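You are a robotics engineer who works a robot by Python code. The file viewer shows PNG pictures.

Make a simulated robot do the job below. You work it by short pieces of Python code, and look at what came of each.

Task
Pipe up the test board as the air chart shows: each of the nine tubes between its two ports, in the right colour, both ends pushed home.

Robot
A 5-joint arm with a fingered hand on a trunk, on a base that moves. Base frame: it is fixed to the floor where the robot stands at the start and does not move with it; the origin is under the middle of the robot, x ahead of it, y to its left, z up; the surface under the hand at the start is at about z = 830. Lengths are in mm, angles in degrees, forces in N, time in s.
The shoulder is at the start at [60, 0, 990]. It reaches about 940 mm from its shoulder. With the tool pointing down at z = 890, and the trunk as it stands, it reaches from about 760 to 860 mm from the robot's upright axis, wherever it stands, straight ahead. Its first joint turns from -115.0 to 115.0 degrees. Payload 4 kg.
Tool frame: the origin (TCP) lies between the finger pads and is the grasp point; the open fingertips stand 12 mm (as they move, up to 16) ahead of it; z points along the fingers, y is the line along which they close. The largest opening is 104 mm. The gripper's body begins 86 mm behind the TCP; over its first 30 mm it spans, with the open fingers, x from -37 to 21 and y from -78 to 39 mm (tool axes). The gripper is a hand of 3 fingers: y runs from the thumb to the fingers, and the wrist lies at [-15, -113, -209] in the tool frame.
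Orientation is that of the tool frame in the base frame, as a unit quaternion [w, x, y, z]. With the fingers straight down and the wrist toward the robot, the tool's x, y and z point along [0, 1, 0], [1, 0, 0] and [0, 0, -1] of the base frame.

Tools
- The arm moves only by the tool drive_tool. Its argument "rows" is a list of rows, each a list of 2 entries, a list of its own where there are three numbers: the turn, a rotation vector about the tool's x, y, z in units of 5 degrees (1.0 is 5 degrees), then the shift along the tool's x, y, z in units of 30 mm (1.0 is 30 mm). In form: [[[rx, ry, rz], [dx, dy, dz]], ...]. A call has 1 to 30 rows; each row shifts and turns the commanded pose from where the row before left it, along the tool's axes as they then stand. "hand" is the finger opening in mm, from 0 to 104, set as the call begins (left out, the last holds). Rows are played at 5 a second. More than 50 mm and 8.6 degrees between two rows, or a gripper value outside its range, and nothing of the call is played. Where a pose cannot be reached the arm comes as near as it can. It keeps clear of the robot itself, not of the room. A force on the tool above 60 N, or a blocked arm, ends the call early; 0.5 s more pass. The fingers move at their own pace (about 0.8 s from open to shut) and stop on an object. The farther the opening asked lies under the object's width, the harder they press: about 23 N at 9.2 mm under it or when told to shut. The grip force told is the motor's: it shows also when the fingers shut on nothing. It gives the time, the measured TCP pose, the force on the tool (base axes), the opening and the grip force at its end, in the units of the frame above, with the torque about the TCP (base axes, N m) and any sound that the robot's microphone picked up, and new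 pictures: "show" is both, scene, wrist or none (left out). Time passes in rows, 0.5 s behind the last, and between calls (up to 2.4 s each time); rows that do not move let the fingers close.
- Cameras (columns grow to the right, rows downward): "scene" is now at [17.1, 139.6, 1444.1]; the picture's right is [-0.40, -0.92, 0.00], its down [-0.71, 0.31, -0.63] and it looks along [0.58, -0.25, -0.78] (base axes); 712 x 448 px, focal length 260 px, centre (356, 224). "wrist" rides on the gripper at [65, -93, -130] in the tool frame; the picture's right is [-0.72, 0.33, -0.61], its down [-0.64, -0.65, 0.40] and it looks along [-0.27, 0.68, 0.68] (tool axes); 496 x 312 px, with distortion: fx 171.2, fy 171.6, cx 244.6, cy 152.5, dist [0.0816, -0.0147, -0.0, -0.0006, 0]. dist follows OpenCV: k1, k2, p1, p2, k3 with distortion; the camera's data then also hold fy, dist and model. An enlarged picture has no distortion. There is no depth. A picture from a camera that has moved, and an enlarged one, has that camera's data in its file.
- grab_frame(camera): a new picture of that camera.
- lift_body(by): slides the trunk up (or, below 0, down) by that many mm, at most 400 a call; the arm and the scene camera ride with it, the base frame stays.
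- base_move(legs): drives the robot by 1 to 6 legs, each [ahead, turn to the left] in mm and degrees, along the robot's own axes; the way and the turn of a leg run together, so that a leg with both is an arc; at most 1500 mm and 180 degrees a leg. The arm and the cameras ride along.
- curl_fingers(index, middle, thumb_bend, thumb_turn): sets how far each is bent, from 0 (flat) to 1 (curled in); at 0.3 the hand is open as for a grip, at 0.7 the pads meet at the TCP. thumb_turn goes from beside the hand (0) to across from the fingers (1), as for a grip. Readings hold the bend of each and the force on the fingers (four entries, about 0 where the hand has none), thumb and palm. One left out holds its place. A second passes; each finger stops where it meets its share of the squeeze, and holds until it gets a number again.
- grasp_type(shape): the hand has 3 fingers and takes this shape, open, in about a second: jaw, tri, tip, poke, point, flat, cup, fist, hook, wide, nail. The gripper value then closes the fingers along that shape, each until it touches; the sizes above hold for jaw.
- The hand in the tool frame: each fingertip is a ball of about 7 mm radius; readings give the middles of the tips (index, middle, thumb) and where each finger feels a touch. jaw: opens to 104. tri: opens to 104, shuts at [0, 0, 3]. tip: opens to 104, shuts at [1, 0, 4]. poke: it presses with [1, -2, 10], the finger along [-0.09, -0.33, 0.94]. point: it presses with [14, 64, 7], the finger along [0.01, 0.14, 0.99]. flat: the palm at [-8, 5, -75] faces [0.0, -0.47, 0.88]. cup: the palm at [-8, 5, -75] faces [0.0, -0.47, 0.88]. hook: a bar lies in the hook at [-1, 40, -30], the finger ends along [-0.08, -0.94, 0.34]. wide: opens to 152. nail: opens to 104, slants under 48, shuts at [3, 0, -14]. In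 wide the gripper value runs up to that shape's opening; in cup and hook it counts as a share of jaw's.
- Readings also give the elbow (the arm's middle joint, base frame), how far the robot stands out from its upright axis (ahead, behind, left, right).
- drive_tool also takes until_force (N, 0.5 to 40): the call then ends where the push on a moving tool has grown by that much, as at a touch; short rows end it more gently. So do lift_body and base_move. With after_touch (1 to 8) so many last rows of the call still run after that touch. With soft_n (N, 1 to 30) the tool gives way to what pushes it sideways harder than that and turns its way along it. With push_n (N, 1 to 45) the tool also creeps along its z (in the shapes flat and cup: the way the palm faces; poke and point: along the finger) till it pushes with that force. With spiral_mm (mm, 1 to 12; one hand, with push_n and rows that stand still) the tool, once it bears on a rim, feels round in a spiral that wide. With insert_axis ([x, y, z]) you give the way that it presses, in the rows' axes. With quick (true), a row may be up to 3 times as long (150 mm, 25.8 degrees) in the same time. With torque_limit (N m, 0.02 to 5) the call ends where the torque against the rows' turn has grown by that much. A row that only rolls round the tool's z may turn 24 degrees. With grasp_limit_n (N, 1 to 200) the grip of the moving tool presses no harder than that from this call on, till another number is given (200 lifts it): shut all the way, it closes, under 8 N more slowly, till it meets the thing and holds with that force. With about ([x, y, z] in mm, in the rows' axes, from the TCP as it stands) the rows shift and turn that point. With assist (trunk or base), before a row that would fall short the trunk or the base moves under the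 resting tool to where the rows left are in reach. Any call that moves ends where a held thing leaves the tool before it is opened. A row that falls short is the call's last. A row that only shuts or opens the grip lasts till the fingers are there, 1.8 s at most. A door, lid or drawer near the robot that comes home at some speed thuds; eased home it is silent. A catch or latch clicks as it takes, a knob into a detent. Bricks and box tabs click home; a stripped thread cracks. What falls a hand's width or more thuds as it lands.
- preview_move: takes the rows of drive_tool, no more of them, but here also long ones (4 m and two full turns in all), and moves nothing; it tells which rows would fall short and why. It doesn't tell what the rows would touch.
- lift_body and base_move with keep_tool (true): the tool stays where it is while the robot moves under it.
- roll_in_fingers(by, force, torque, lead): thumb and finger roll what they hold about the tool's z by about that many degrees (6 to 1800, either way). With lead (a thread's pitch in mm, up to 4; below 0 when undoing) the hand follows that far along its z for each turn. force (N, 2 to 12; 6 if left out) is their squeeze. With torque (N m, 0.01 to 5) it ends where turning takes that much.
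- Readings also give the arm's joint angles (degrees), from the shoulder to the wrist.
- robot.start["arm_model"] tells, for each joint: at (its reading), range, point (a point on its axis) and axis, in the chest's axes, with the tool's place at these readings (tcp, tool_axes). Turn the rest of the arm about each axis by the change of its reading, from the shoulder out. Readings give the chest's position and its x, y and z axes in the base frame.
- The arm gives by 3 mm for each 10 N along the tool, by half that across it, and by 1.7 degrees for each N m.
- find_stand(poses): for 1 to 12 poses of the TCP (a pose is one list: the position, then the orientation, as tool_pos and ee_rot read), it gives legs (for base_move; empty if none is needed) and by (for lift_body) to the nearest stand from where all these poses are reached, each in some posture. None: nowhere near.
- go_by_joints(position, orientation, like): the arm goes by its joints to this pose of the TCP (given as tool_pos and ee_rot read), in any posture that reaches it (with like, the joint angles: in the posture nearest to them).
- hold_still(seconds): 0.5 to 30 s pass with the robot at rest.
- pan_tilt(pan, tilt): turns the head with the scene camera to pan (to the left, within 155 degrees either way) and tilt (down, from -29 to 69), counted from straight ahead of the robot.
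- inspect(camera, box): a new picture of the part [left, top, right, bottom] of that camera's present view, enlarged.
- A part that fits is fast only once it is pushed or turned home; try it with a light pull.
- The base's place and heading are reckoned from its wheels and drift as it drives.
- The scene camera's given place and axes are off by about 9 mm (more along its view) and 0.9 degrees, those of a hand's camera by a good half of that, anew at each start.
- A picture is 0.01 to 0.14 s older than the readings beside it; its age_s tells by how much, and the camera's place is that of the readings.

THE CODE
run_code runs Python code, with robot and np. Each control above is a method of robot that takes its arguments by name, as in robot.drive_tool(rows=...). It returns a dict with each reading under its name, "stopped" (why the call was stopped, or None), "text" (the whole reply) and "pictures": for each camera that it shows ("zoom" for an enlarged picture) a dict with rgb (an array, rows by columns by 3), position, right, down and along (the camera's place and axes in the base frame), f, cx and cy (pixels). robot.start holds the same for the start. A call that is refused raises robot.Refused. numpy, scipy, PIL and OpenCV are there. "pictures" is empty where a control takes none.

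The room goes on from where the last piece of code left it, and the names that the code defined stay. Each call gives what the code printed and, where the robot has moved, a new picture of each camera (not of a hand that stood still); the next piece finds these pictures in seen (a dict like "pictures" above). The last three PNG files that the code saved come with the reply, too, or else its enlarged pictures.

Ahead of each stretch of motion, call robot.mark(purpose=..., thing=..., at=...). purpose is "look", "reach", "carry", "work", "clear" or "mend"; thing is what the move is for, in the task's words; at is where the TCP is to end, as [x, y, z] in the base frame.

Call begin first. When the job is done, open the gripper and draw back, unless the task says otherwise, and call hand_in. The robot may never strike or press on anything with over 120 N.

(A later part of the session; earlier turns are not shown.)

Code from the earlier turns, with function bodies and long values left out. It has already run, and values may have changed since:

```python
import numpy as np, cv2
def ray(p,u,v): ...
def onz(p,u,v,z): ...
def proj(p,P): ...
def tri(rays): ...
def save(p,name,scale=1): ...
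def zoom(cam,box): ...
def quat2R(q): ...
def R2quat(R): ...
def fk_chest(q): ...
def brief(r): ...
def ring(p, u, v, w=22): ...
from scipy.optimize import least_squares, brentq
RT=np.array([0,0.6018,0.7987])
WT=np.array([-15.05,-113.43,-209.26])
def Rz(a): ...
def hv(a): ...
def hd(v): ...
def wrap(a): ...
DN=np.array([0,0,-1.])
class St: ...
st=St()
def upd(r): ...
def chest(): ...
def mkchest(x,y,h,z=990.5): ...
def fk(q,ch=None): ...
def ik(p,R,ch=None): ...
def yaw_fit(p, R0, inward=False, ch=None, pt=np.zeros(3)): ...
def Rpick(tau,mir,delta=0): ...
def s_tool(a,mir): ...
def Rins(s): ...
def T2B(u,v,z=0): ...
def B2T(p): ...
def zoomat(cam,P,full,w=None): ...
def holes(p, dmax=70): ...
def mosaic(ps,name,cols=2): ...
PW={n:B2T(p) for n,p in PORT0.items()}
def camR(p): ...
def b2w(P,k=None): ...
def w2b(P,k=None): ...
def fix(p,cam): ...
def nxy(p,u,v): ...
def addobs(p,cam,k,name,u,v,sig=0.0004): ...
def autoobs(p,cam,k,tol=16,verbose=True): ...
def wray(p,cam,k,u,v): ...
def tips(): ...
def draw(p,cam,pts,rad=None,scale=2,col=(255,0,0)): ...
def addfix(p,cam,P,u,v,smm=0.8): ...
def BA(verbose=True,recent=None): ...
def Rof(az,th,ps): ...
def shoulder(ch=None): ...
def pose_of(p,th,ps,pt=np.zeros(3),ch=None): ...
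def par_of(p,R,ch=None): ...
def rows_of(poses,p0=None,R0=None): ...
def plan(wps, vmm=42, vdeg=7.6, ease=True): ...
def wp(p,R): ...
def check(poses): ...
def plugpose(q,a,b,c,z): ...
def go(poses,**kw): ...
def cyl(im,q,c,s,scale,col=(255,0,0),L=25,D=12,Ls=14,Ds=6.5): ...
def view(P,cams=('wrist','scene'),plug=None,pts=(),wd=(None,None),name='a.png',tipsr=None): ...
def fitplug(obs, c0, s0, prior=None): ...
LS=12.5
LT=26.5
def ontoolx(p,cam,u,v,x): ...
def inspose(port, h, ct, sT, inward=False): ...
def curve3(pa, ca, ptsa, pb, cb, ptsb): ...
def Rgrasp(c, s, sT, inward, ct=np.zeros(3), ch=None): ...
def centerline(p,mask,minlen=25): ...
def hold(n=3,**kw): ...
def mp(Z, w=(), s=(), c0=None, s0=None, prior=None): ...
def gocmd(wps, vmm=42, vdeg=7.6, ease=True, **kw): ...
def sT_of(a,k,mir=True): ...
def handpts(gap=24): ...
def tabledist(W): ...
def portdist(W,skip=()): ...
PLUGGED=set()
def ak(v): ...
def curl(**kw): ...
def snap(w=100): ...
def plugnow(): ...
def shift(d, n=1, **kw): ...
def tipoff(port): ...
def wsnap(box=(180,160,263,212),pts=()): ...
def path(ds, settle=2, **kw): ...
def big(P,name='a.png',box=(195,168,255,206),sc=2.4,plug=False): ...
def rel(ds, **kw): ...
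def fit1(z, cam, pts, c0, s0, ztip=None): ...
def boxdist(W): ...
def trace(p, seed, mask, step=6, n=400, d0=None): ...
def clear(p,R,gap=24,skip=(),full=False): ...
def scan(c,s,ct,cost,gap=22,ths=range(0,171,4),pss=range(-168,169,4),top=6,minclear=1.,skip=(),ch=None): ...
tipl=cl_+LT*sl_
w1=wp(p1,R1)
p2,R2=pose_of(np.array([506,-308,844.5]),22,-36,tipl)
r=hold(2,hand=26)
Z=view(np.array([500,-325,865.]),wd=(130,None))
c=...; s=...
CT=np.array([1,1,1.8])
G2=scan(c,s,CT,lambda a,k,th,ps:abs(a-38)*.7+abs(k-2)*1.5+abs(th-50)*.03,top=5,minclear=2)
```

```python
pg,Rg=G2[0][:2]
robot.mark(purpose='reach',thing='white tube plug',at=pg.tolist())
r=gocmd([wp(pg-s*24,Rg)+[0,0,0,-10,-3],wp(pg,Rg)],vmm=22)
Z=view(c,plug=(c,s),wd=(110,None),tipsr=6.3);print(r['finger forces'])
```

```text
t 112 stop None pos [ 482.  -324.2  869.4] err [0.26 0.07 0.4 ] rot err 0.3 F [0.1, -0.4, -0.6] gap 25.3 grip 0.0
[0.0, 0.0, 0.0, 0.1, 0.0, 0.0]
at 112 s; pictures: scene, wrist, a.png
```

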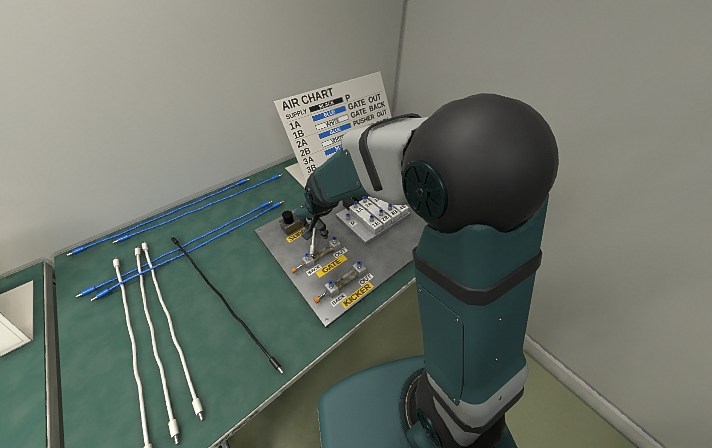

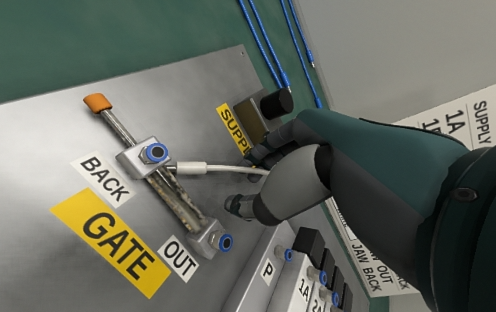

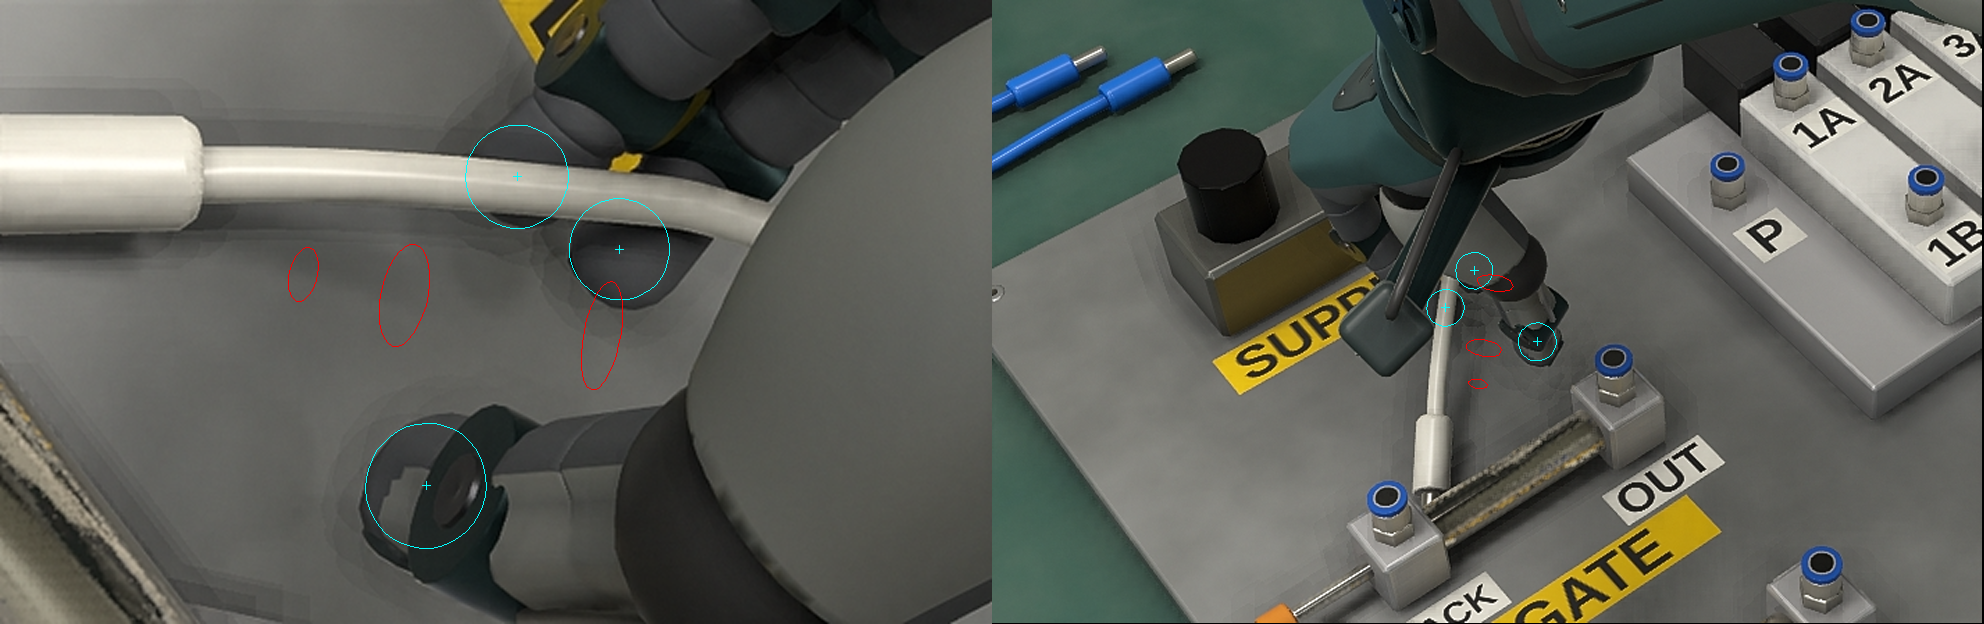

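```python
Z=view(np.array([462,-278,862.]),wd=(130,100))
```

```text
at 112 s; pictures: a.png
```

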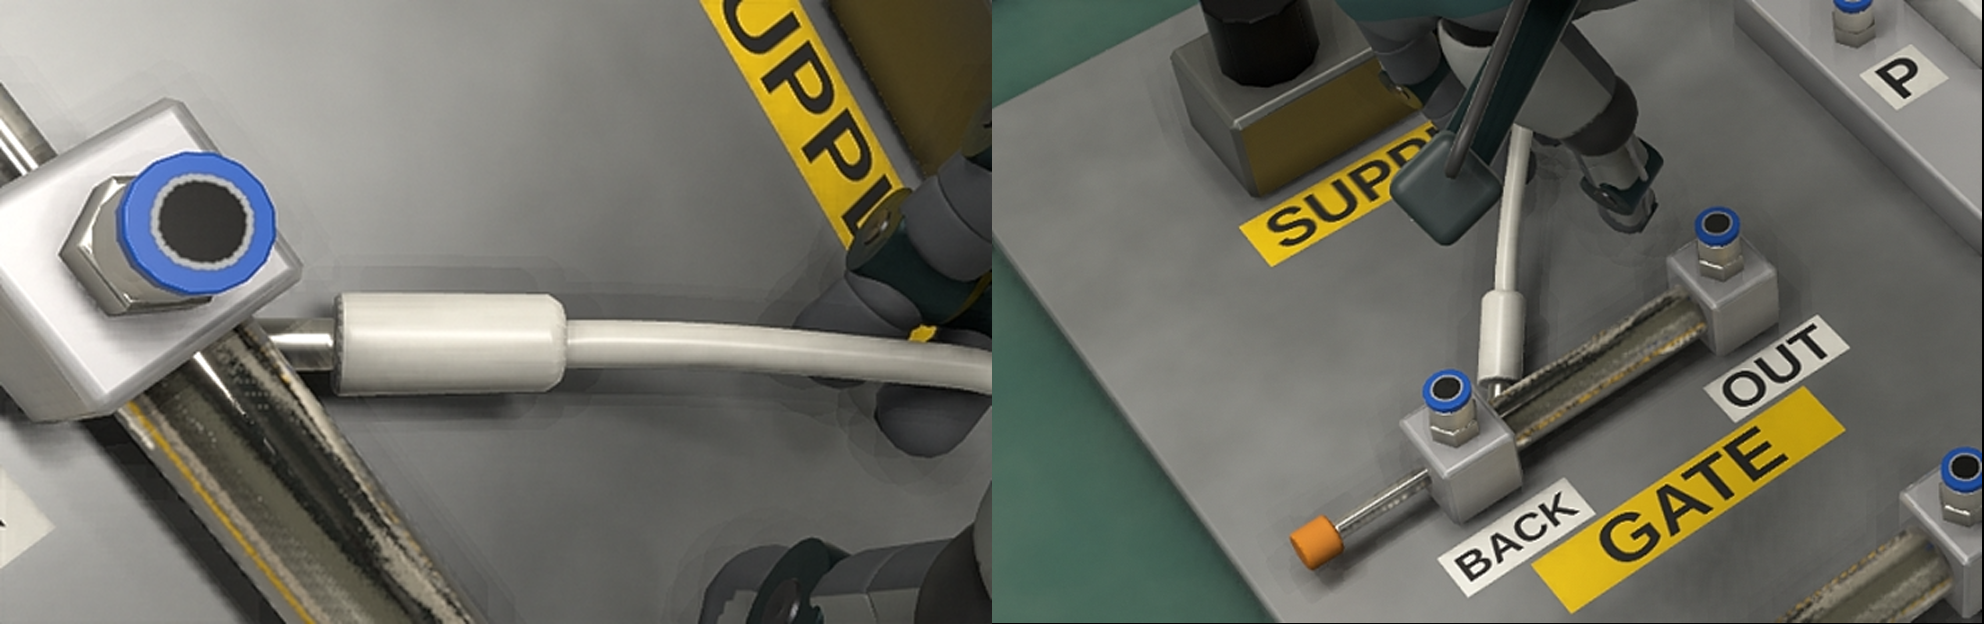

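```python
LS=13.2;LT=27.0
def fitw(z,cam,pts,dias,c0,s0,ztip=None,extra=(),prior=None):
    # pts: (t,u,v) in the zoom's own pixels; dias: (t,true dia,px)
    q=fix(z,cam)
    def f(x):
        c=x[:3];s=x[3:]/np.linalg.norm(x[3:]);o=[]
        for t,u,v in pts:
            a,d=ray(q,u,v);o+=list(np.cross(c+t*s-a,d)/.3)
        for t,D,px in dias:
            P=c+t*s;d=P-q['position'];n=np.cross(d,s);n/=np.linalg.norm(n)
            t2=proj(q,P+s)-proj(q,P-s);t2/=np.linalg.norm(t2);w=proj(q,P+n*D/2)-proj(q,P-n*D/2)
            o.append((abs(w[0]*t2[1]-w[1]*t2[0])/px-1)/.015)
        for p,cm,t,u,v in extra:
            a,d=ray(fix(p,cm),u,v);o+=list(np.cross(c+t*s-a,d)/.8)
        if ztip is not None: o.append(((c+LT*s)[2]-3*np.sqrt(1-s[2]**2)-ztip)/.5)
        if prior is not None: o+=list(np.cross(prior-c,s)/.8)
        return np.r_[o,(np.linalg.norm(x[3:])-1)*10,(c-c0)/100,(s-s0)/2.]
    so=least_squares(f,np.r_[c0,s0]);x=so.x;c,s=x[:3],x[3:]/np.linalg.norm(x[3:])
    print('cost %.1f'%so.cost,'c',c,'hd %.0f pitch %.0f'%(hd(s),np.degrees(np.arcsin(s[2]))));return c,s
c,s=fitw(Z['wrist'],'wrist',[(LS,338/2,344/2),(-LS,562/2,343/2)],[(0,12,99/2)],np.array([462,-278,858.]),hv(125)*.8+DN*.6,841,extra=[(Z['scene'],'scene',-LS,(1503-992)/1.39,298/1.39),(Z['scene'],'scene',LS,(1499-992)/1.39,376/1.39)])
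print(b2w(c),b2w(c+LT*s),'in tool',st.R.T@(c-st.p),st.R.T@s)
G2=scan(c,s,CT,lambda a,k,th,ps:abs(a-40)*.5+abs(k-2)*1.2,top=6,minclear=-6,gap=18)
```

```text
cost 5.4 c [ 461.98 -280.56  850.89] hd 136 pitch -15
[ 497.88 -253.78  850.89] [ 477.36 -237.65  843.99] in tool [ 48.46 -13.28  11.12] [ 0.78 -0.59  0.2 ]
at 112 s; pictures: none, as the robot has not moved
```

```python
robot.mark(purpose='mend',thing='white tube',at=[470,-300,925])
w0=wp(*st.cmd)
r=gocmd([w0+np.r_[-st.R[:,2]*30,4,-4],w0+np.r_[-st.R[:,2]*55+[5,5,10],24,-22]],vmm=22,hand=30)
Z=view(np.array([470,-292,858.]),wd=(160,100))
```

```text
t 114 stop None pos [ 495.1 -307.1  931.7] err [ 0.68  0.14 -0.42] rot err 0.1 F [0.4, -0.9, 0.4] gap 29.3 grip 0.1
at 114 s; pictures: scene, wrist, a.png
```

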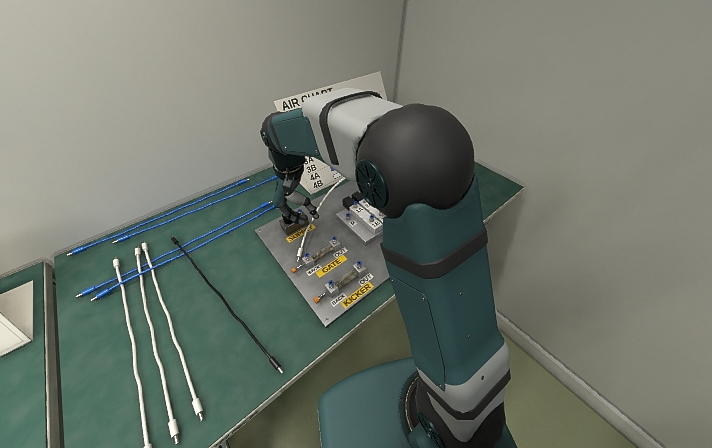

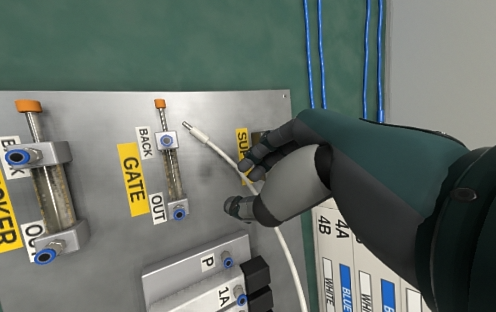

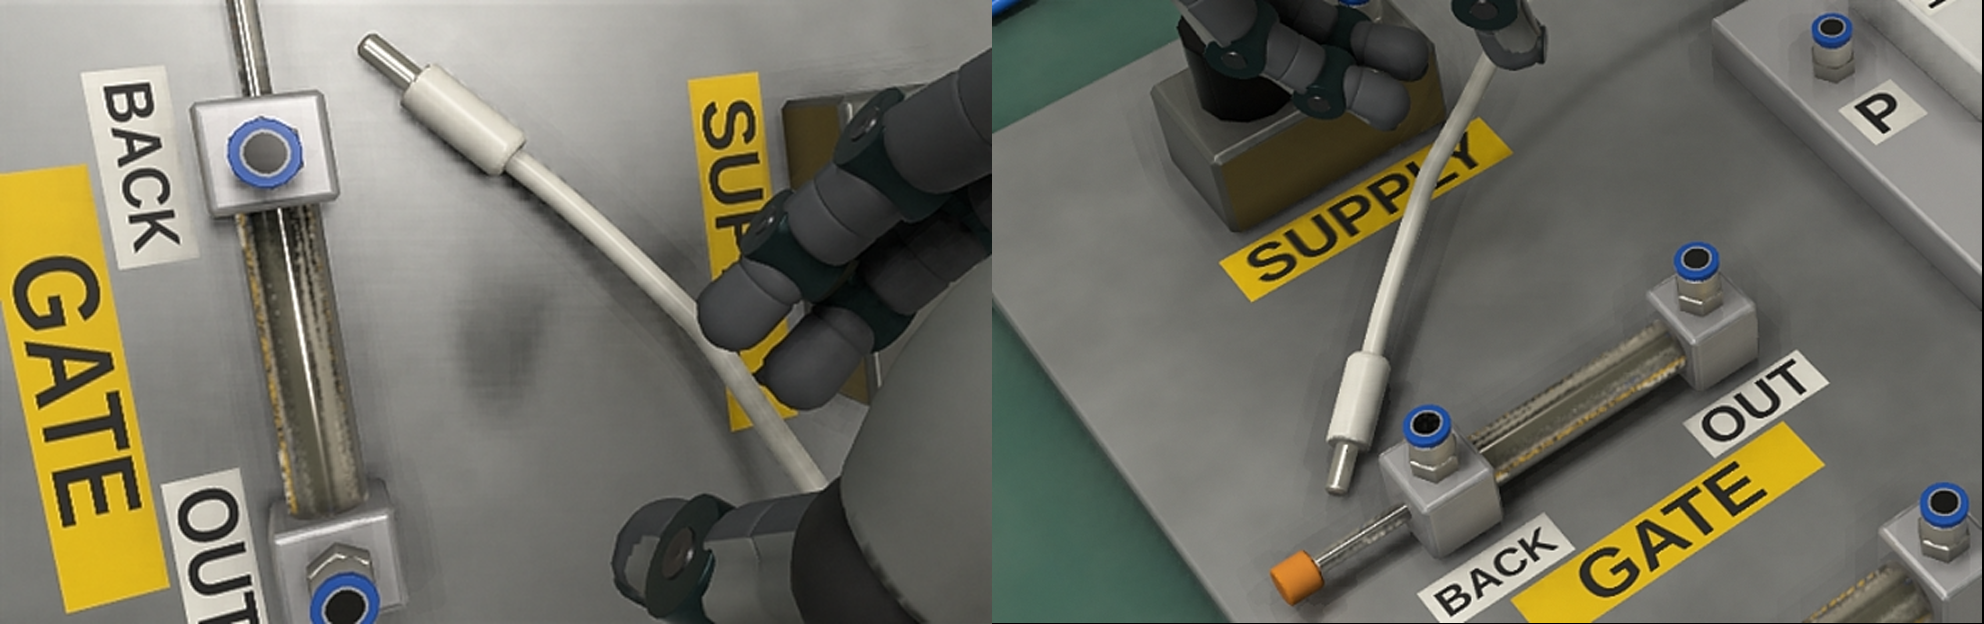

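```python
c,s=mp(Z,w=[(LT,366,42),(LS,417,84),(-LS,510,156)],s=[(LT,1335,487),(LS,1346,433),(-LS,1370,358)],c0=np.array([475,-250,850.]),s0=hv(125)*.95+DN*.2)
cv=curve3(Z['scene'],'scene',(np.array([(1377,333),(1385,300),(1396,260),(1415,205),(1445,145)])-[992,0])/1.39,Z['wrist'],'wrist',np.array([(512,158),(560,196),(620,250),(690,322),(760,405),(820,487)])/2);print(cv)
rear=c-LS*s;pts=np.vstack([rear,cv[:,:3]]);arc=np.r_[0,np.cumsum(np.linalg.norm(np.diff(pts,axis=0),axis=1))];print(arc)
def along(d): return np.array([np.interp(d,arc,pts[:,i]) for i in range(3)])
cT=along(15);sT_=along(2)-along(30);sT_/=np.linalg.norm(sT_);print(cT,sT_)
gt=np.array([-1,0,1.])
print('mirrored');G1=scan(cT,sT_,gt,lambda a,k,th,ps:abs(a-55)*.5+abs(k-5)*1.0 if a>30 else None,top=4,minclear=-1.5,gap=16)
print('other');G2=scan(cT,sT_,gt,lambda a,k,th,ps:abs(a+55)*.5+abs(k-0)*1.0 if a<-30 else None,top=4,minclear=-1.5,gap=16)
```

```text
fit cost 17.5
c [ 477.77 -250.61  852.27] s [-0.61  0.79 -0.08] hd 128 pitch -5
[[ 486.21 -264.2   860.66    0.01]
 [ 491.2  -271.47  864.28    0.  ]
 [ 496.38 -280.31  869.59    0.02]
 [ 503.59 -293.77  875.92    0.05]
 [ 513.35 -312.65  878.36    0.11]]
[ 0.    7.97 17.51 29.05 45.58 66.98]
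[ 489.88 -269.56  863.33] [-0.41  0.72 -0.56]
mirrored
e 1.9 th 88 ps -20 a 53 k 6 (3.8, [6.0, 16.0, 4.0]) [-25.  28.   0.  96.   0.  53. -20.]
e 2.0 th 84 ps -24 a 57 k 6 (4.4, [6.0, 16.0, 4.0]) [-25.  26.   0. 100.   0.  48. -24.]
e 2.1 th 84 ps -20 a 54 k 3 (4.4, [6.0, 16.0, 4.0]) [-25.  26.   0. 100.   0.  48. -20.]
e 3.1 th 80 ps -24 a 58 k 3 (5.0, [6.0, 16.0, 4.0]) [-25.  23.   0. 104.   0.  43. -24.]
other
e 0.4 th 80 ps 112 a -55 k -0 (1.3, [-11.0, 16.0, 4.0]) [-21.  15.   0. 118.   0.  37. 112.]
e 2.0 th 84 ps 112 a -52 k 1 (2.2, [-11.0, 16.0, 4.0]) [-21.  17.   0. 115.   0.  42. 112.]
e 2.9 th 76 ps 112 a -58 k -1 (0.6, [-11.0, 16.0, 4.0]) [-21.  14.   0. 122.   0.  31. 112.]
e 3.4 th 84 ps 116 a -55 k 3 (2.1, [-11.0, 16.0, 4.0]) [-22.  17.   0. 115.   0.  42. 116.]
at 114 s; pictures: none, as the robot has not moved
```

```python
def anchor(p,cam,verbose=True):
    # shift the picture's camera sideways so that the visible ports fall where the model has them
    q=fix(p,cam);A=np.zeros((3,3));b=np.zeros(3);got=[]
    for u,v,_ in holes(p):
        o,d=ray(q,u,v);n=min(PW,key=lambda n:np.linalg.norm(np.cross(w2b(PW[n])-o,d)));M=np.eye(3)-np.outer(d,d);e=M@(w2b(PW[n])-o)
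        if np.linalg.norm(e)<5: A+=M;b+=e;got.append(n)
    if not got: return p
    t=np.linalg.solve(A+np.eye(3)*.05,b);p=dict(p);p['position']=np.array(p['position'])+t
    if verbose: print(cam,got,'shift',t)
    return p
Z={k:anchor(v,k) for k,v in Z.items()}
c,s=mp(Z,w=[(LT,366,42),(LS,417,84),(-LS,510,156)],s=[(LT,1335,487),(LS,1346,433),(-LS,1370,358)],c0=np.array([475,-250,850.]),s0=hv(125)*.95+DN*.2)
print([tri([ray(fix(Z['wrist'],'wrist'),a/2,b/2),ray(fix(Z['scene'],'scene'),(u-992)/1.39,v/1.39)]) for a,b,u,v in [(366,42,1335,487),(417,84,1346,433),(510,156,1370,358)]])
cv=curve3(Z['scene'],'scene',(np.array([(1377,333),(1385,300),(1396,260),(1415,205),(1445,145)])-[992,0])/1.39,Z['wrist'],'wrist',np.array([(512,158),(560,196),(620,250),(690,322),(760,405),(820,487)])/2);print(cv)
c2,s2=fitw(Z['wrist'],'wrist',[(LT,183,21),(LS,208.5,42),(-LS,255,78)],[(0,12,29)],c,s,841)
mosaic([draw(zoom('wrist',[170,112,253,164]),'wrist',[],None,2)],'a.png',1)
```

```text
wrist ['GB'] shift [ 1.42 -0.1  -0.02]
scene ['KO', 'GB', 'GO', 'P'] shift [-0.17 -0.5   0.26]
fit cost 12.7
c [ 479.05 -251.18  850.93] s [-0.61  0.79 -0.09] hd 128 pitch -5
[(array([ 463.48, -230.22,  845.68]), [0.10423197687383272, 0.10423197687380531]), (array([ 470.78, -241.07,  852.57]), [0.1250744652465561, 0.1250744652467582]), (array([ 485.8 , -260.61,  853.55]), [0.0636072300319746, 0.06360723003209828])]
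[[ 490.44 -266.9   854.8     0.01]
 [ 495.03 -274.02  859.07    0.02]
 [ 500.46 -283.1   864.15    0.05]
 [ 507.27 -296.4   871.18    0.05]
 [ 516.84 -315.27  874.      0.1 ]]
cost 4.1 c [ 477.67 -250.45  855.4 ] hd 125 pitch -25
at 114 s; pictures: a.png
```

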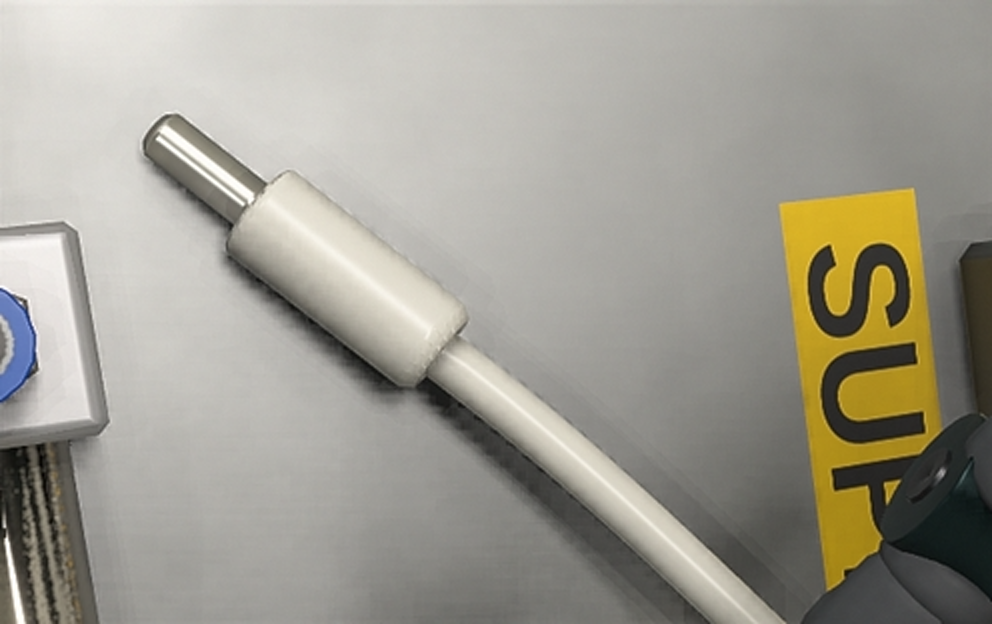

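```python
from scipy.ndimage import map_coordinates, gaussian_filter
DIM=dict(D=12.0,Ds=6.0,Dt=6.0)
def projN(q,P):
    d=np.atleast_2d(P)-q['position'];w=d@q['along'];return np.c_[q['cx']+q['f']*(d@q['right'])/w,q['cy']+q['f']*(d@q['down'])/w]-.5
def outline(q,c,s,kv,tube=36,dims=None):
    # silhouette points (3D) and a point just inside each
    D,Ds,Dt,ls,lt=dims if dims is not None else (DIM['D'],DIM['Ds'],DIM['Dt'],LS,LT)
    o=q['position'];P=[];I=[];tag=[]
    def side(X,t,r,g):
        v=X-o;v=v-t*(v@t);L=np.linalg.norm(v);v/=L;n=np.cross(t,v)
        for sg in (1,-1): P.append(X+r*(sg*n*np.sqrt(1-(r/L)**2)-v*r/L));I.append(X);tag.append(g)
    for t in np.linspace(-ls+2.5,ls-1.2,10): side(c+t*s,s,D/2,0)
    v=c-o;ca=v@s/np.linalg.norm(v);hid=max(0,ca)/np.sqrt(1-ca*ca)*D/2
    for t in np.linspace(min(ls+1.2+hid,lt-3),lt-1.2,6): side(c+t*s,s,Ds/2,1)
    hid=max(0,-ca)/np.sqrt(1-ca*ca)*D/2
    for d in np.linspace(2+hid,tube,10) if tube else []:
        t=-s+kv*d;side(c-ls*s-s*d+kv*d*d/2,t/np.linalg.norm(t),Dt/2,2)
    v=v-s*(v@s);v/=np.linalg.norm(v);n=np.cross(s,v)
    for t,r,sg,angs,g in ((lt-.15,Ds/2-.35,1,(-40,-20,0,20,40),3),(ls-.15,D/2-.3,1,(-58,-45,45,58),4),(-ls+.4,D/2-.8,-1,(-62,-50,50,62),5)):
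        w=-v if ca*sg>0 else v
        for a in np.radians(angs):
            X=c+t*s+r*(np.cos(a)*w+np.sin(a)*n);P.append(X);tag.append(g)
            tg=-np.sin(a)*w+np.cos(a)*n;u=projN(q,[X,X+tg,X-sg*s]);e=u[1]-u[0];e/=np.linalg.norm(e)+1e-9;m=np.array([e[1],-e[0]])
            if m@(u[2]-u[0])<0: m=-m
            I.append(X+(m[0]*q['right']+m[1]*q['down']))
    return np.array(P),np.array(I),np.array(tag)
def occluded(q,P):
    H=handnow();C=st.p+H[:,:3]@st.R.T;o=q['position'];d=P-o;L=np.linalg.norm(d,axis=1);d=d/L[:,None]
    t=d@(C-o).T;dist=np.sqrt(np.maximum(((C-o)**2).sum(1)[None]-t**2,0))
    return ((dist<H[:,3][None]+.3)&(t<L[:,None]+2)&(t>40)).any(1)
def handnow():
    F=np.array(st.r['fingertips'],float);P=[]
    for f,x in zip(F[:2],(6,-11)):
        ch=np.array([f,[x,f[1]+4.3,-13.5],[x,f[1]*.6+17,-32],[x,34,-80]]) if f[2]>-10 else np.array([f,[x,-4,-42],[x,23,-32],[x,34,-80]])
        for i in range(3):
            for t in np.linspace(0,1,6)[:-1]: P.append(np.r_[ch[i]+(ch[i+1]-ch[i])*t,6.6 if i==0 and t<.5 else 8.5])
    f=F[2];ch=np.array([f+[0,0,.7],[f[0],f[1]-9,-20],[0,f[1]*.5-30,-51],[0,-32,-80],[-3,-25,-105]]);rd=[7.8,10.5,12,21,22]
    for i in range(4):
        for t in np.linspace(0,1,7)[:-1]: P.append(np.r_[ch[i]+(ch[i+1]-ch[i])*t,rd[i]+(rd[i+1]-rd[i])*t])
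    for t in np.linspace(0,1,7): P.append(np.r_[np.array([-3,26,-82])*(1-t)+np.array([-12,-50,-128])*t,17+13*t])
    return np.array(P+[[-15,-66,-146,42],[-15,-90,-178,48],[-15,-113,-209,52]],float)
def refine(Z,c,s,tube=36,ztip=None,prior=None,free=False,name='a.png',rng=(1.6,1.,.6,.45),cprior=None):
    Q={k:fix(v,k) for k,v in Z.items()};G={}
    for k,v in Z.items():
        im=np.sqrt(v['rgb'].astype(float)+4);G[k]=[gaussian_filter(im[...,i],.8) for i in range(3)]
    s=s/np.linalg.norm(s);e1=np.cross(s,[.1,.2,1]);e1/=np.linalg.norm(e1);e2=np.cross(s,e1);c0=c.copy();s0=s.copy()
    d0=np.array([DIM['D'],DIM['Ds'],DIM['Dt'],LS,LT])
    def un(x):
        s_=s0+x[3]*e1+x[4]*e2;s_/=np.linalg.norm(s_);kv=(x[5]*e1+x[6]*e2)/100
        return c0+x[:3],s_,kv-s_*(kv@s_),(d0+x[7:12] if free else None)
    x=np.zeros(12 if free else 7)
    for rg in rng:
        M=[];c,s,kv,dm=un(x)
        for k,q in Q.items():
            P,I,tag=outline(q,c,s,kv,tube,dm);U=projN(q,P);N=U-projN(q,I);N/=np.linalg.norm(N,axis=1)[:,None]
            sc=q['f']/((c-q['position'])@q['along']);T=np.linspace(-1,1,41)*max(rg*sc,1.5);H,W=G[k][0].shape
            X=U[:,None,:]+T[None,:,None]*N[:,None,:]
            g=np.sqrt(sum((map_coordinates(ch,(X+.6*N[:,None]).transpose(2,0,1)[::-1],order=1)-map_coordinates(ch,(X-.6*N[:,None]).transpose(2,0,1)[::-1],order=1))**2 for ch in G[k]))
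            j=(g*np.exp(-.35*(T/T[-1])**2)).argmax(1);gm=g[np.arange(len(j)),j]
            ok=(U[:,0]>3)&(U[:,0]<W-4)&(U[:,1]>3)&(U[:,1]<H-4)&~occluded(q,P)&(j>0)&(j<40)&(gm>.35)
            M.append((k,q,X[np.arange(len(j)),j],N,np.where(ok,np.minimum(gm/1.5,1),0)*np.where(tag>2,.6,1),sc))
        def f(x):
            c,s,kv,dm=un(x);o=[]
            for k,q,E,N,w,sc in M: o.append(((projN(q,outline(q,c,s,kv,tube,dm)[0])-E)*N).sum(1)*w/max(.45,.13*sc))
            o.append(x[:3]/8);o.append(x[3:5]/.4);o.append(x[5:7]/1.2)
            if free: o.append(x[7:]/1.)
            if ztip is not None: o.append([((c+LT*s)[2]-3*np.sqrt(1-s[2]**2)-ztip)/.4 if abs(s[2])>.2 else (min((c+LT*s)[2]-3,(c+LS*s)[2]-6,(c-LS*s)[2]-6)-ztip)/.4])
            if prior is not None: o.append(np.cross(prior-c,s)/.7)
            if cprior is not None: o.append([(c-cprior[0])@s/cprior[1]])
            return np.concatenate(o)
        so=least_squares(f,x,loss='soft_l1',max_nfev=15);x=so.x
    c,s,kv,dm=un(x);sd=np.sqrt(np.diag(np.linalg.pinv(so.jac.T@so.jac)))
    print('cost %.0f'%so.cost,'n',[int((m[4]>0).sum()) for m in M],'c',c,'hd %.0f pitch %.0f'%(hd(s),np.degrees(np.arcsin(s[2]))),'sd',sd[:3],np.degrees(sd[3:5]).round(1),dm if free else '')
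    ims=[]
    for k,q,E,N,w,sc in M:
        m=2 if k=='wrist' else 1.39;im=cv2.resize(Z[k]['rgb'],None,fx=m,fy=m,interpolation=cv2.INTER_CUBIC).copy()
        for u,w_ in zip(projN(q,outline(q,c,s,kv,tube,dm)[0]),w): cv2.circle(im,tuple(np.round((u+.5)*m-.5).astype(int).tolist()),2,(255,0,0) if w_>0 else (255,255,0),-1)
        ims.append(im)
    if name: mosaic(ims,name,len(ims))
    return c,s,kv
Z=view(np.array([480,-258,856.]),wd=(90,80));Z={k:anchor(v,k) for k,v in Z.items()}
c,s,kv=refine(Z,(c+c2)/2,s+s2,free=True,ztip=841,rng=(2.5,1.6,1.,.6,.45))
```

```text
wrist ['GB'] shift [ 1.42 -0.22 -0.02]
scene ['GB', 'GO'] shift [ 0.03 -0.43  0.21]
cost 46 n [59, 63] c [ 479.28 -251.68  850.55] hd 127 pitch -13 sd [0.11 0.09 0.19] [0.3 0.7] [11.87  6.18  5.6  11.92 27.56]
at 114 s; pictures: a.png
```

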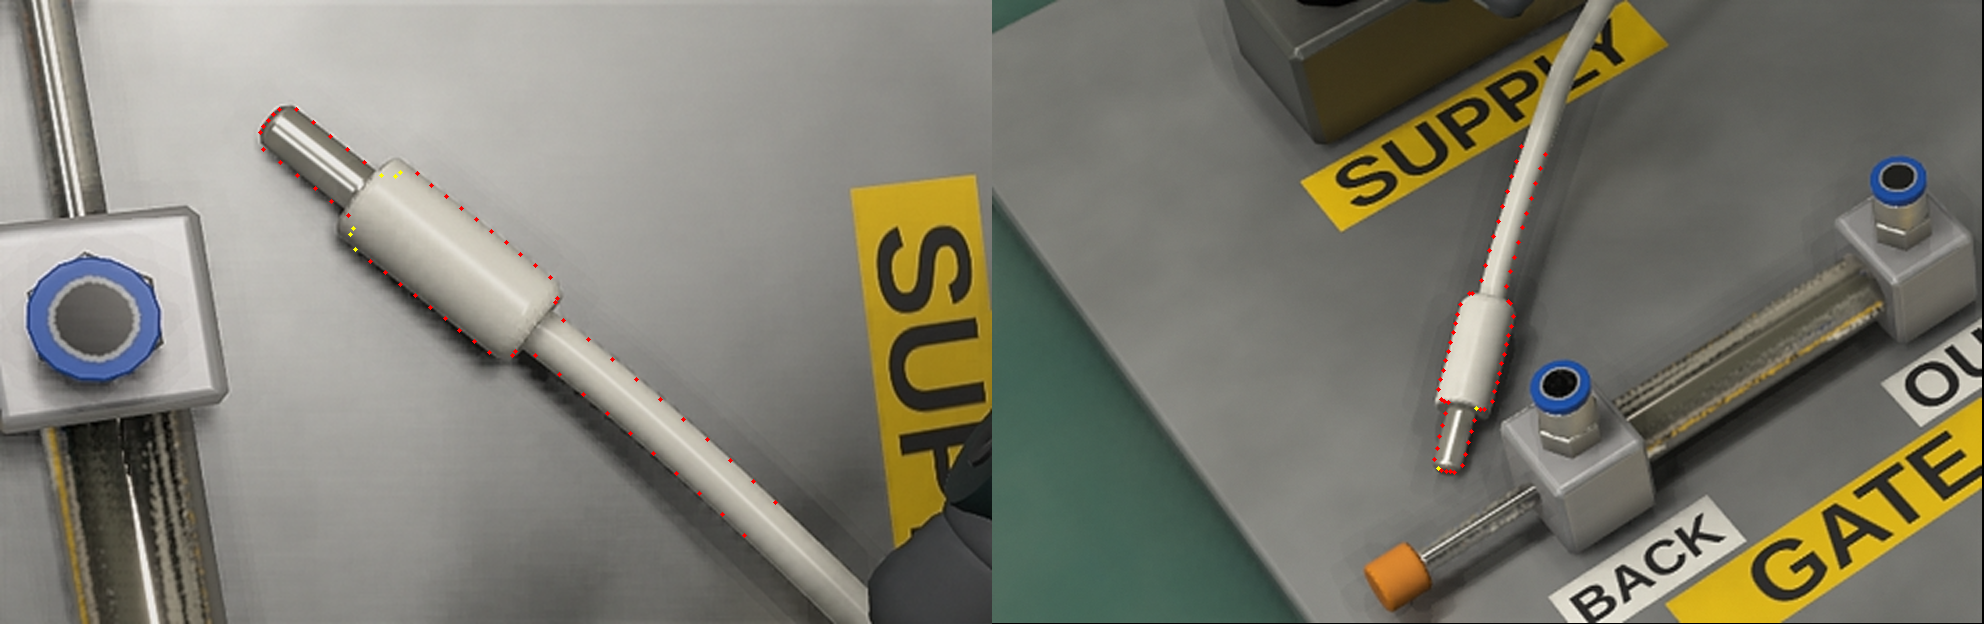

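```python
LS=12.9;LT=26.7;DIM.update(D=11.9,Ds=6.0,Dt=5.7)
c,s,kv=refine(Z,c+s*.9,s,ztip=841,name=None)
def tubept(c,s,kv,d):
    t=s-kv*d;return c-LS*s-s*d+kv*d*d/2,t/np.linalg.norm(t)
for d in (14,20):
    cT,sT_=tubept(c,s,kv,d);print(d,cT,sT_)
    G1=scan(cT,sT_,gt,lambda a,k,th,ps:abs(a-55)*.5+abs(k-5)*1.0 if a>30 else None,top=3,minclear=-1.5,gap=16)
for a_,k_ in ((55,-8),(65,-8),(70,-10)):
    sl=sT_of(a_,k_);p,R=inspose('JB',-14,gt+sl*(LS+15),sl);print(a_,ik(p,R)[::2],np.round(par_of(p,R)),clear(p,R,6,('JB',)),b2w(p+R@WT).round())
```

```text
cost 41 n [64, 65] c [ 478.83 -250.88  849.95] hd 126 pitch -14 sd [0.06 0.06 0.15] [0.2 0.6] 
14 [ 494.04 -272.    856.77] [-0.53  0.79 -0.3 ]
e 16.6 th 72 ps -44 a 86 k 4 (-1.4, [6.0, 16.0, 4.0]) [-26.  20.   0. 111.   0.  31. -44.]
e 18.0 th 76 ps -36 a 79 k -1 (-1.5, [6.0, 16.0, 4.0]) [-26.  22.   0. 107.   0.  37. -36.]
e 18.4 th 68 ps -48 a 91 k 6 (-1.3, [6.0, 16.0, 4.0]) [-27.  18.   0. 115.   0.  25. -48.]
20 [ 497.18 -276.78  858.68] [-0.51  0.79 -0.33]
e 9.0 th 88 ps -32 a 70 k 4 (-0.9, [6.0, 16.0, 4.0]) [-25.  30.   0.  95.   0.  54. -32.]
e 10.1 th 84 ps -36 a 74 k 5 (-0.5, [6.0, 16.0, 4.0]) [-25.  27.   0.  99.   0.  48. -36.]
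e 10.7 th 88 ps -36 a 73 k 7 (-1.0, [6.0, 16.0, 4.0]) [-25.  30.   0.  95.   0.  53. -36.]
55 (array([ 15.16,  30.45,   0.  , 101.55,   0.  , -20.28, -60.83]), True) [ 22. -61.] (2.9, [68.0, -100.0, -137.0]) [ 413. -553. 1054.]
65 (array([ 14.87,  31.81,   0.  , 105.38,   0.  , -32.68, -67.99]), True) [ 15. -68.] (2.9, [68.0, -100.0, -137.0]) [ 405. -542. 1024.]
70 (array([ 14.8 ,  33.34,   0.  , 107.13,   0.  , -41.  , -69.76]), True) [  9. -70.] (1.9, [68.0, -100.0, -137.0]) [ 400. -537. 1003.]
at 114 s; pictures: none, as the robot has not moved
```

```python
def pinchscan(c,s,mir,gam=48,gap=17,depth=0.5,top=4,minclear=-.8,ch=None,along=0.,ths=range(0,171,3),pss=range(-171,172,3),wskew=1.2):
    M=np.array([-5.3,1.,3.5]) if mir else np.array([3.,1.,3.5])
    u=np.array([-11,19.,1]) if mir else np.array([6,21.,1]);u/=np.linalg.norm(u);out=[]
    for th in ths:
        for ps in pss:
            p,R=pose_of(c+along*s,th,ps,M,ch);sl=R.T@s;a_,k_=ak(sl)
            if (a_>0)!=mir or abs(a_)<20 or abs(a_)>80: continue
            sk=np.degrees(np.arcsin(sl@u));g=np.degrees(np.arccos(sl@RT))
            e=abs(sk+(8 if mir else 3))*wskew+abs(g-gam)*.6
            if e<40:
                n=np.cross(u,sl);n/=np.linalg.norm(n);n*=-np.sign(n[2])
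                p,R=pose_of(c+along*s,th,ps,M+n*depth,ch);out.append((e,th,ps,a_,k_,sk,g,p,R))
    out.sort(key=lambda x:x[0]);res=[]
    for e,th,ps,a_,k_,sk,g,p,R in out:
        q,off,ok=ik(p,R,ch)
        if not ok: continue
        cl=clear(p,R,gap)
        if cl[0]<minclear: continue
        res.append((p,R,th,ps));print('e %.1f th %d ps %d a %.0f k %.0f skew %.0f gam %.0f'%(e,th,ps,a_,k_,sk,g),cl,q.round(),'tips z',[round((p+R@np.array(t))[2],1) for t in ([6,16,4],[-11,16,4],[0,-16,3])])
        if len(res)>=top: break
    return res
G=pinchscan(c,s,False)
```

```text
at 114 s; pictures: none, as the robot has not moved
```

```python
G=pinchscan(c,s,False,minclear=-30,top=14,depth=0)
print(b2w(c))
```

```text
e 0.1 th 138 ps 126 a -40 k 5 skew -3 gam 48 (-4.3, [-11.0, 17.0, 4.0]) [-25.  51.   0.  68.   0. 109. 126.] tips z [np.float64(846.9), np.float64(857.2), np.float64(853.1)]
e 0.7 th 141 ps 126 a -37 k 5 skew -3 gam 47 (-3.9, [-11.0, 17.0, 4.0]) [-25.  53.   0.  65.   0. 113. 126.] tips z [np.float64(847.5), np.float64(858.2), np.float64(852.5)]
e 0.9 th 135 ps 126 a -42 k 6 skew -3 gam 49 (-4.6, [-11.0, 17.0, 4.0]) [-25.  49.   0.  71.   0. 105. 126.] tips z [np.float64(846.4), np.float64(856.1), np.float64(853.7)]
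e 1.0 th 138 ps 123 a -38 k 4 skew -4 gam 48 (-4.2, [-11.0, 17.0, 4.0]) [-24.  51.   0.  68.   0. 109. 123.] tips z [np.float64(846.5), np.float64(857.1), np.float64(853.6)]
e 1.3 th 138 ps 129 a -41 k 7 skew -2 gam 48 (-4.2, [-11.0, 17.0, 4.0]) [-25.  51.   0.  68.   0. 109. 129.] tips z [np.float64(847.4), np.float64(857.2), np.float64(852.6)]
e 1.5 th 141 ps 123 a -36 k 4 skew -4 gam 47 (-3.8, [-11.0, 17.0, 4.0]) [-24.  54.   0.  64.   0. 113. 123.] tips z [np.float64(847.0), np.float64(858.1), np.float64(853.0)]
e 1.6 th 141 ps 129 a -39 k 6 skew -2 gam 47 (-3.8, [-11.0, 17.0, 4.0]) [-25.  53.   0.  65.   0. 113. 129.] tips z [np.float64(847.9), np.float64(858.2), np.float64(852.0)]
e 1.9 th 135 ps 129 a -43 k 7 skew -2 gam 49 (-4.6, [-11.0, 17.0, 4.0]) [-25.  48.   0.  71.   0. 105. 129.] tips z [np.float64(846.8), np.float64(856.2), np.float64(853.2)]
e 1.9 th 135 ps 123 a -40 k 4 skew -4 gam 49 (-4.6, [-11.0, 17.0, 4.0]) [-24.  49.   0.  71.   0. 105. 123.] tips z [np.float64(846.0), np.float64(856.1), np.float64(854.1)]
e 2.0 th 132 ps 126 a -44 k 6 skew -3 gam 51 (-4.9, [-11.0, 17.0, 4.0]) [-25.  46.   0.  74.   0. 102. 126.] tips z [np.float64(845.9), np.float64(855.1), np.float64(854.3)]
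e 2.0 th 138 ps 120 a -36 k 3 skew -5 gam 48 (-4.1, [-11.0, 17.0, 4.0]) [-24.  51.   0.  67.   0. 109. 120.] tips z [np.float64(846.1), np.float64(857.0), np.float64(854.1)]
e 2.4 th 141 ps 120 a -34 k 2 skew -4 gam 47 (-3.7, [-11.0, 17.0, 4.0]) [-24.  54.   0.  64.   0. 113. 120.] tips z [np.float64(846.5), np.float64(858.0), np.float64(853.5)]
e 2.5 th 138 ps 132 a -43 k 8 skew -1 gam 48 (-4.1, [-11.0, 17.0, 4.0]) [-25.  51.   0.  68.   0. 109. 132.] tips z [np.float64(847.8), np.float64(857.2), np.float64(852.1)]
e 2.5 th 141 ps 132 a -41 k 7 skew -1 gam 47 (-3.7, [-11.0, 17.0, 4.0]) [-25.  53.   0.  65.   0. 113. 132.] tips z [np.float64(848.4), np.float64(858.2), np.float64(851.5)]
[ 511.54 -222.51  849.95]
at 114 s; pictures: none, as the robot has not moved
```

```python
def portdist(W,skip=()):
    d=np.full(len(W),999.)
    for n,P in PW.items():
        if n in skip: continue
        top=P[2]+(27 if n in PLUGGED else 0)
        d=np.minimum(d,np.hypot(np.maximum(np.hypot(W[:,0]-P[0],W[:,1]-P[1])-7,0),np.maximum(W[:,2]-top,0)))
    return d
G=pinchscan(c,s,False,minclear=-1.5,top=5,depth=0,gap=16)
MN=np.array([3.,1.,3.5]);MM=np.array([-5.3,1.,3.5])
pg,Rg=pose_of(c-0.5*s,138,129,MN);print(clear(pg,Rg,16),'camera',pg+Rg@np.array([68,-100,-137]),'wrist',pg+Rg@WT)
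def pathclear(wps,gap=20,skip=(),**kw):
    pm,Rm=st.p,st.R
    if st.cmd is not None: st.p,st.R=st.cmd
    P=plan(wps,**kw);st.p,st.R=pm,Rm;check(P);print([clear(p,R,gap,skip)[0] for p,R in P]);return P
W=[[470,-270,950,100,45],wp(pg+[0,0,45],Rg)+[0,0,0,-6,-8],wp(pg+[0,0,14],Rg)]
P=pathclear(W,18);print([(p+R@np.array([68,-100,-137])).round().tolist() for p,R in P[::3]])
```

```text
e 0.1 th 138 ps 126 a -40 k 5 skew -3 gam 48 (-0.6, [6.0, 16.0, 4.0]) [-25.  51.   0.  68.   0. 109. 126.] tips z [np.float64(846.9), np.float64(857.2), np.float64(853.1)]
e 0.7 th 141 ps 126 a -37 k 5 skew -3 gam 47 (-0.0, [6.0, 16.0, 4.0]) [-25.  53.   0.  65.   0. 113. 126.] tips z [np.float64(847.5), np.float64(858.2), np.float64(852.5)]
e 0.9 th 135 ps 126 a -42 k 6 skew -3 gam 49 (-1.1, [6.0, 16.0, 4.0]) [-25.  49.   0.  71.   0. 105. 126.] tips z [np.float64(846.4), np.float64(856.1), np.float64(853.7)]
e 1.0 th 138 ps 123 a -38 k 4 skew -4 gam 48 (-1.0, [6.0, 16.0, 4.0]) [-24.  51.   0.  68.   0. 109. 123.] tips z [np.float64(846.5), np.float64(857.1), np.float64(853.6)]
e 1.3 th 138 ps 129 a -41 k 7 skew -2 gam 48 (-0.1, [6.0, 16.0, 4.0]) [-25.  51.   0.  68.   0. 109. 129.] tips z [np.float64(847.4), np.float64(857.2), np.float64(852.6)]
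(-0.0, [6.0, 16.0, 4.0]) camera [ 631.85 -317.86  930.09] wrist [ 627.71 -290.16 1037.4 ]
n 26 all ok True qmin [-25.  22.   0.  67.   0.  59. -42.] qmax [-20.  50.   0.  93.   0. 111. 129.]
[48.2, 52.3, 56.0, 59.3, 62.3, 64.9, 66.2, 67.5, 66.2, 64.7, 63.3, 61.9, 60.1, 58.2, 55.8, 53.1, 49.9, 46.3, 42.3, 37.7, 32.6, 27.0, 20.8, 13.6, 6.6, 4.6]
[[443.0, -243.0, 1099.0], [466.0, -226.0, 1111.0], [495.0, -221.0, 1117.0], [526.0, -227.0, 1117.0], [556.0, -242.0, 1109.0], [583.0, -262.0, 1092.0], [606.0, -282.0, 1061.0], [622.0, -301.0, 1018.0], [631.0, -316.0, 957.0]]
at 114 s; pictures: none, as the robot has not moved
```

```python
robot.mark(purpose='reach',thing='white tube plug',at=pg.tolist())
r=gocmd(W,hand=17);print(r['fingertips'])
Z=view(c+[0,0,3],wd=(90,80));Z={k:anchor(v,k) for k,v in Z.items()}
c2,s2,kv=refine(Z,c,s,ztip=841);print(st.R.T@(c2-st.p),st.R.T@s2)
```

```text
t 119 stop None pos [ 480.6 -250.3  868.2] err [ 0.95  0.17 -0.49] rot err 0.3 F [-0.6, 0.2, 0.8] gap 17.5 grip 0.1
[[6.5, 15.0, 3.4], [-10.7, 14.8, 3.7], [-0.7, -15.9, 3.4]]
scene ['GB'] shift [ 0.1  -0.47  0.23]
cost 7 n [7, 43] c [ 478.59 -250.65  850.02] hd 126 pitch -16 sd [0.1  0.1  0.09] [0.4 0.8] 
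[ 9.9   2.48 15.19] [-0.62  0.1   0.77]
at 119 s; pictures: scene, wrist, a.png
```

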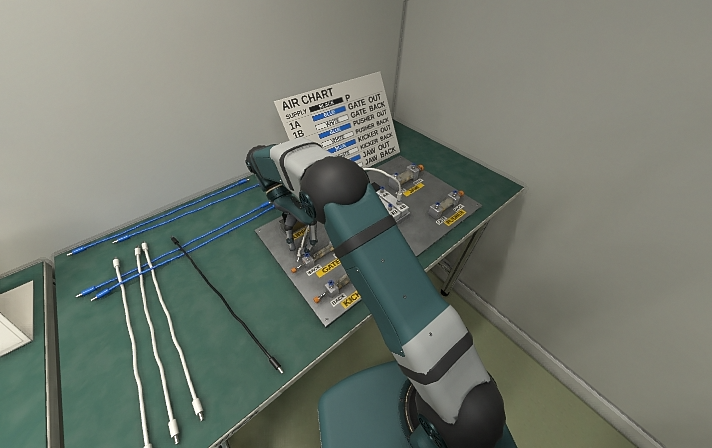

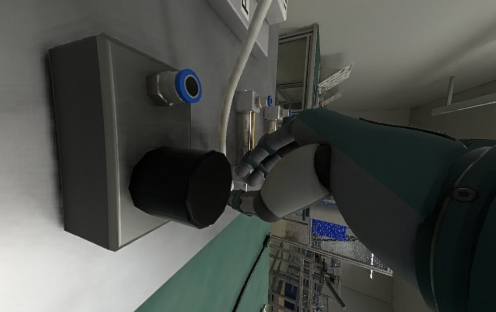

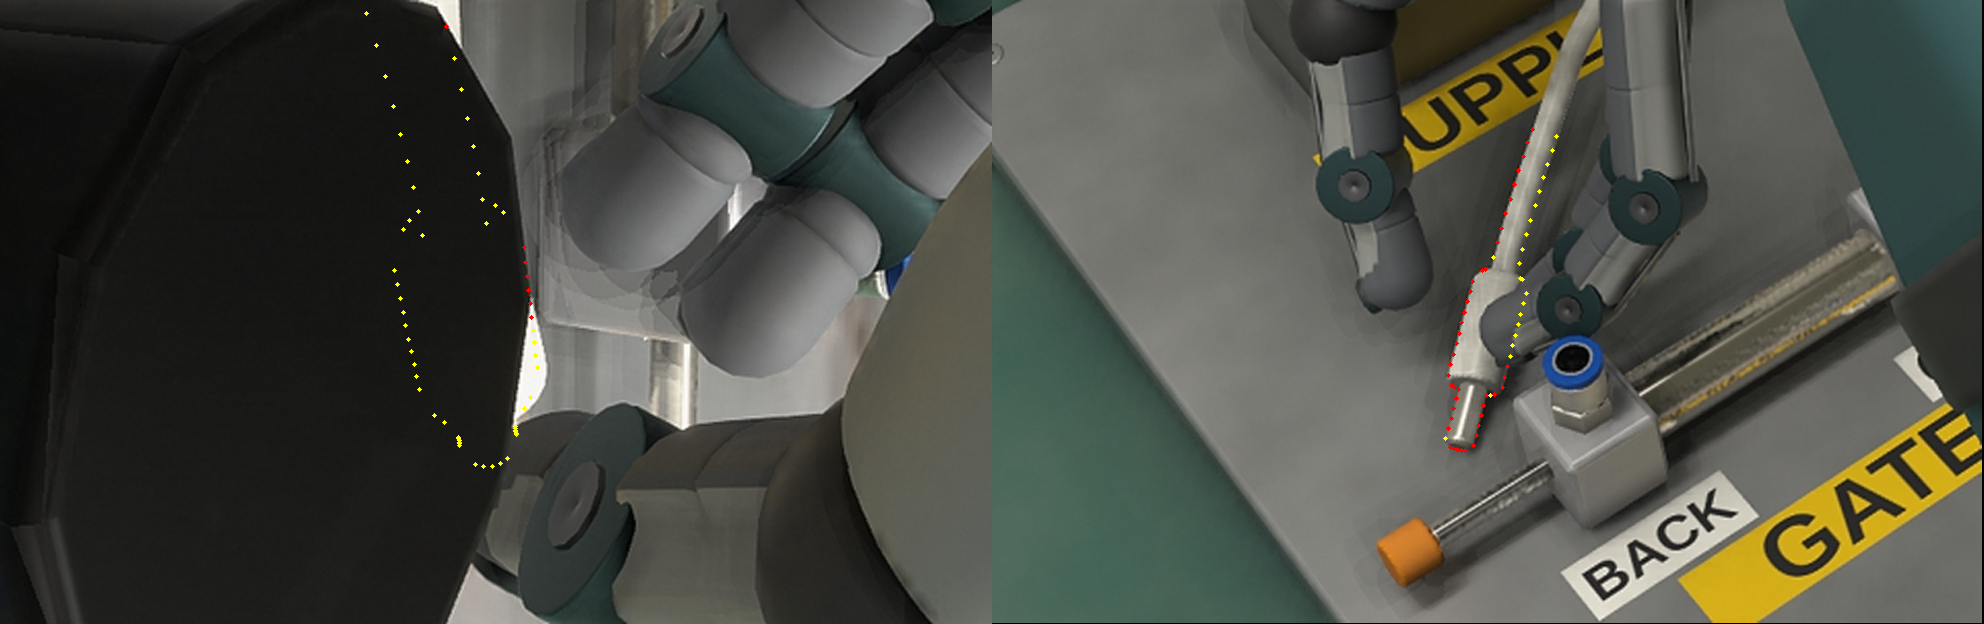

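```python
d=pg-st.p+[-0.3,0.1,-1.5];print(d)
r=rel([[d[0]/2,d[1]/2,d[2]/4]]*2+[[0,0,d[2]/4]]*2+[[0,0,0]],until_force=3,grasp_limit_n=12)
print('plug in tool',st.R.T@(c-st.p),tips())
```

```text
[ -1.25  -0.07 -15.01]
t 120 stopped in row 4: the force on the tool changed by as much as was asked; the commanded pose now lies on the row's line, as far along as the tool got pos [ 479.3 -248.3  862.6] F [-0.1, 0.9, 1.4] None fing [0.1, 1.5, 0.0, 0.0, 0.1, 0.0] []
plug in tool [8.94 2.06 9.1 ] [array([ 468.19, -258.64,  855.65]), array([ 461.1 , -246.67,  865.58]), array([ 491.79, -238.04,  860.68])]
at 121 s; pictures: scene, wrist
```

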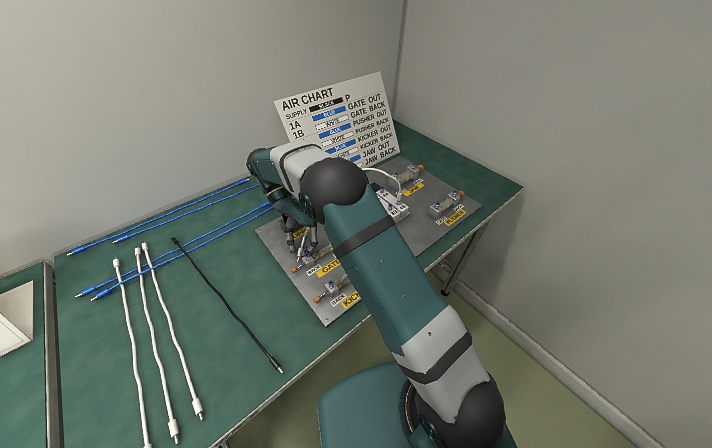

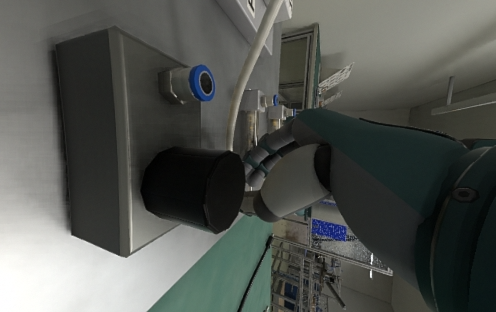

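```python
print(st.r.get('touch'),st.r['fingertips']);t=st.r['touch'][1];P_=st.p+st.R@np.array(t);print(P_,b2w(P_),PW['GB'])
Z=view(c+[0,0,8],cams=('scene',),wd=(70,),pts=[P_])
```

```text
[None, [-10.0, 28.2, 2.9], None] [[6.5, 15.0, 3.4], [-10.6, 14.8, 3.4], [-0.7, -15.9, 3.4]]
[ 449.93 -254.11  865.27] [ 483.14 -228.73  865.27] [ 471.31 -223.86  882.21]
at 121 s; pictures: a.png
```

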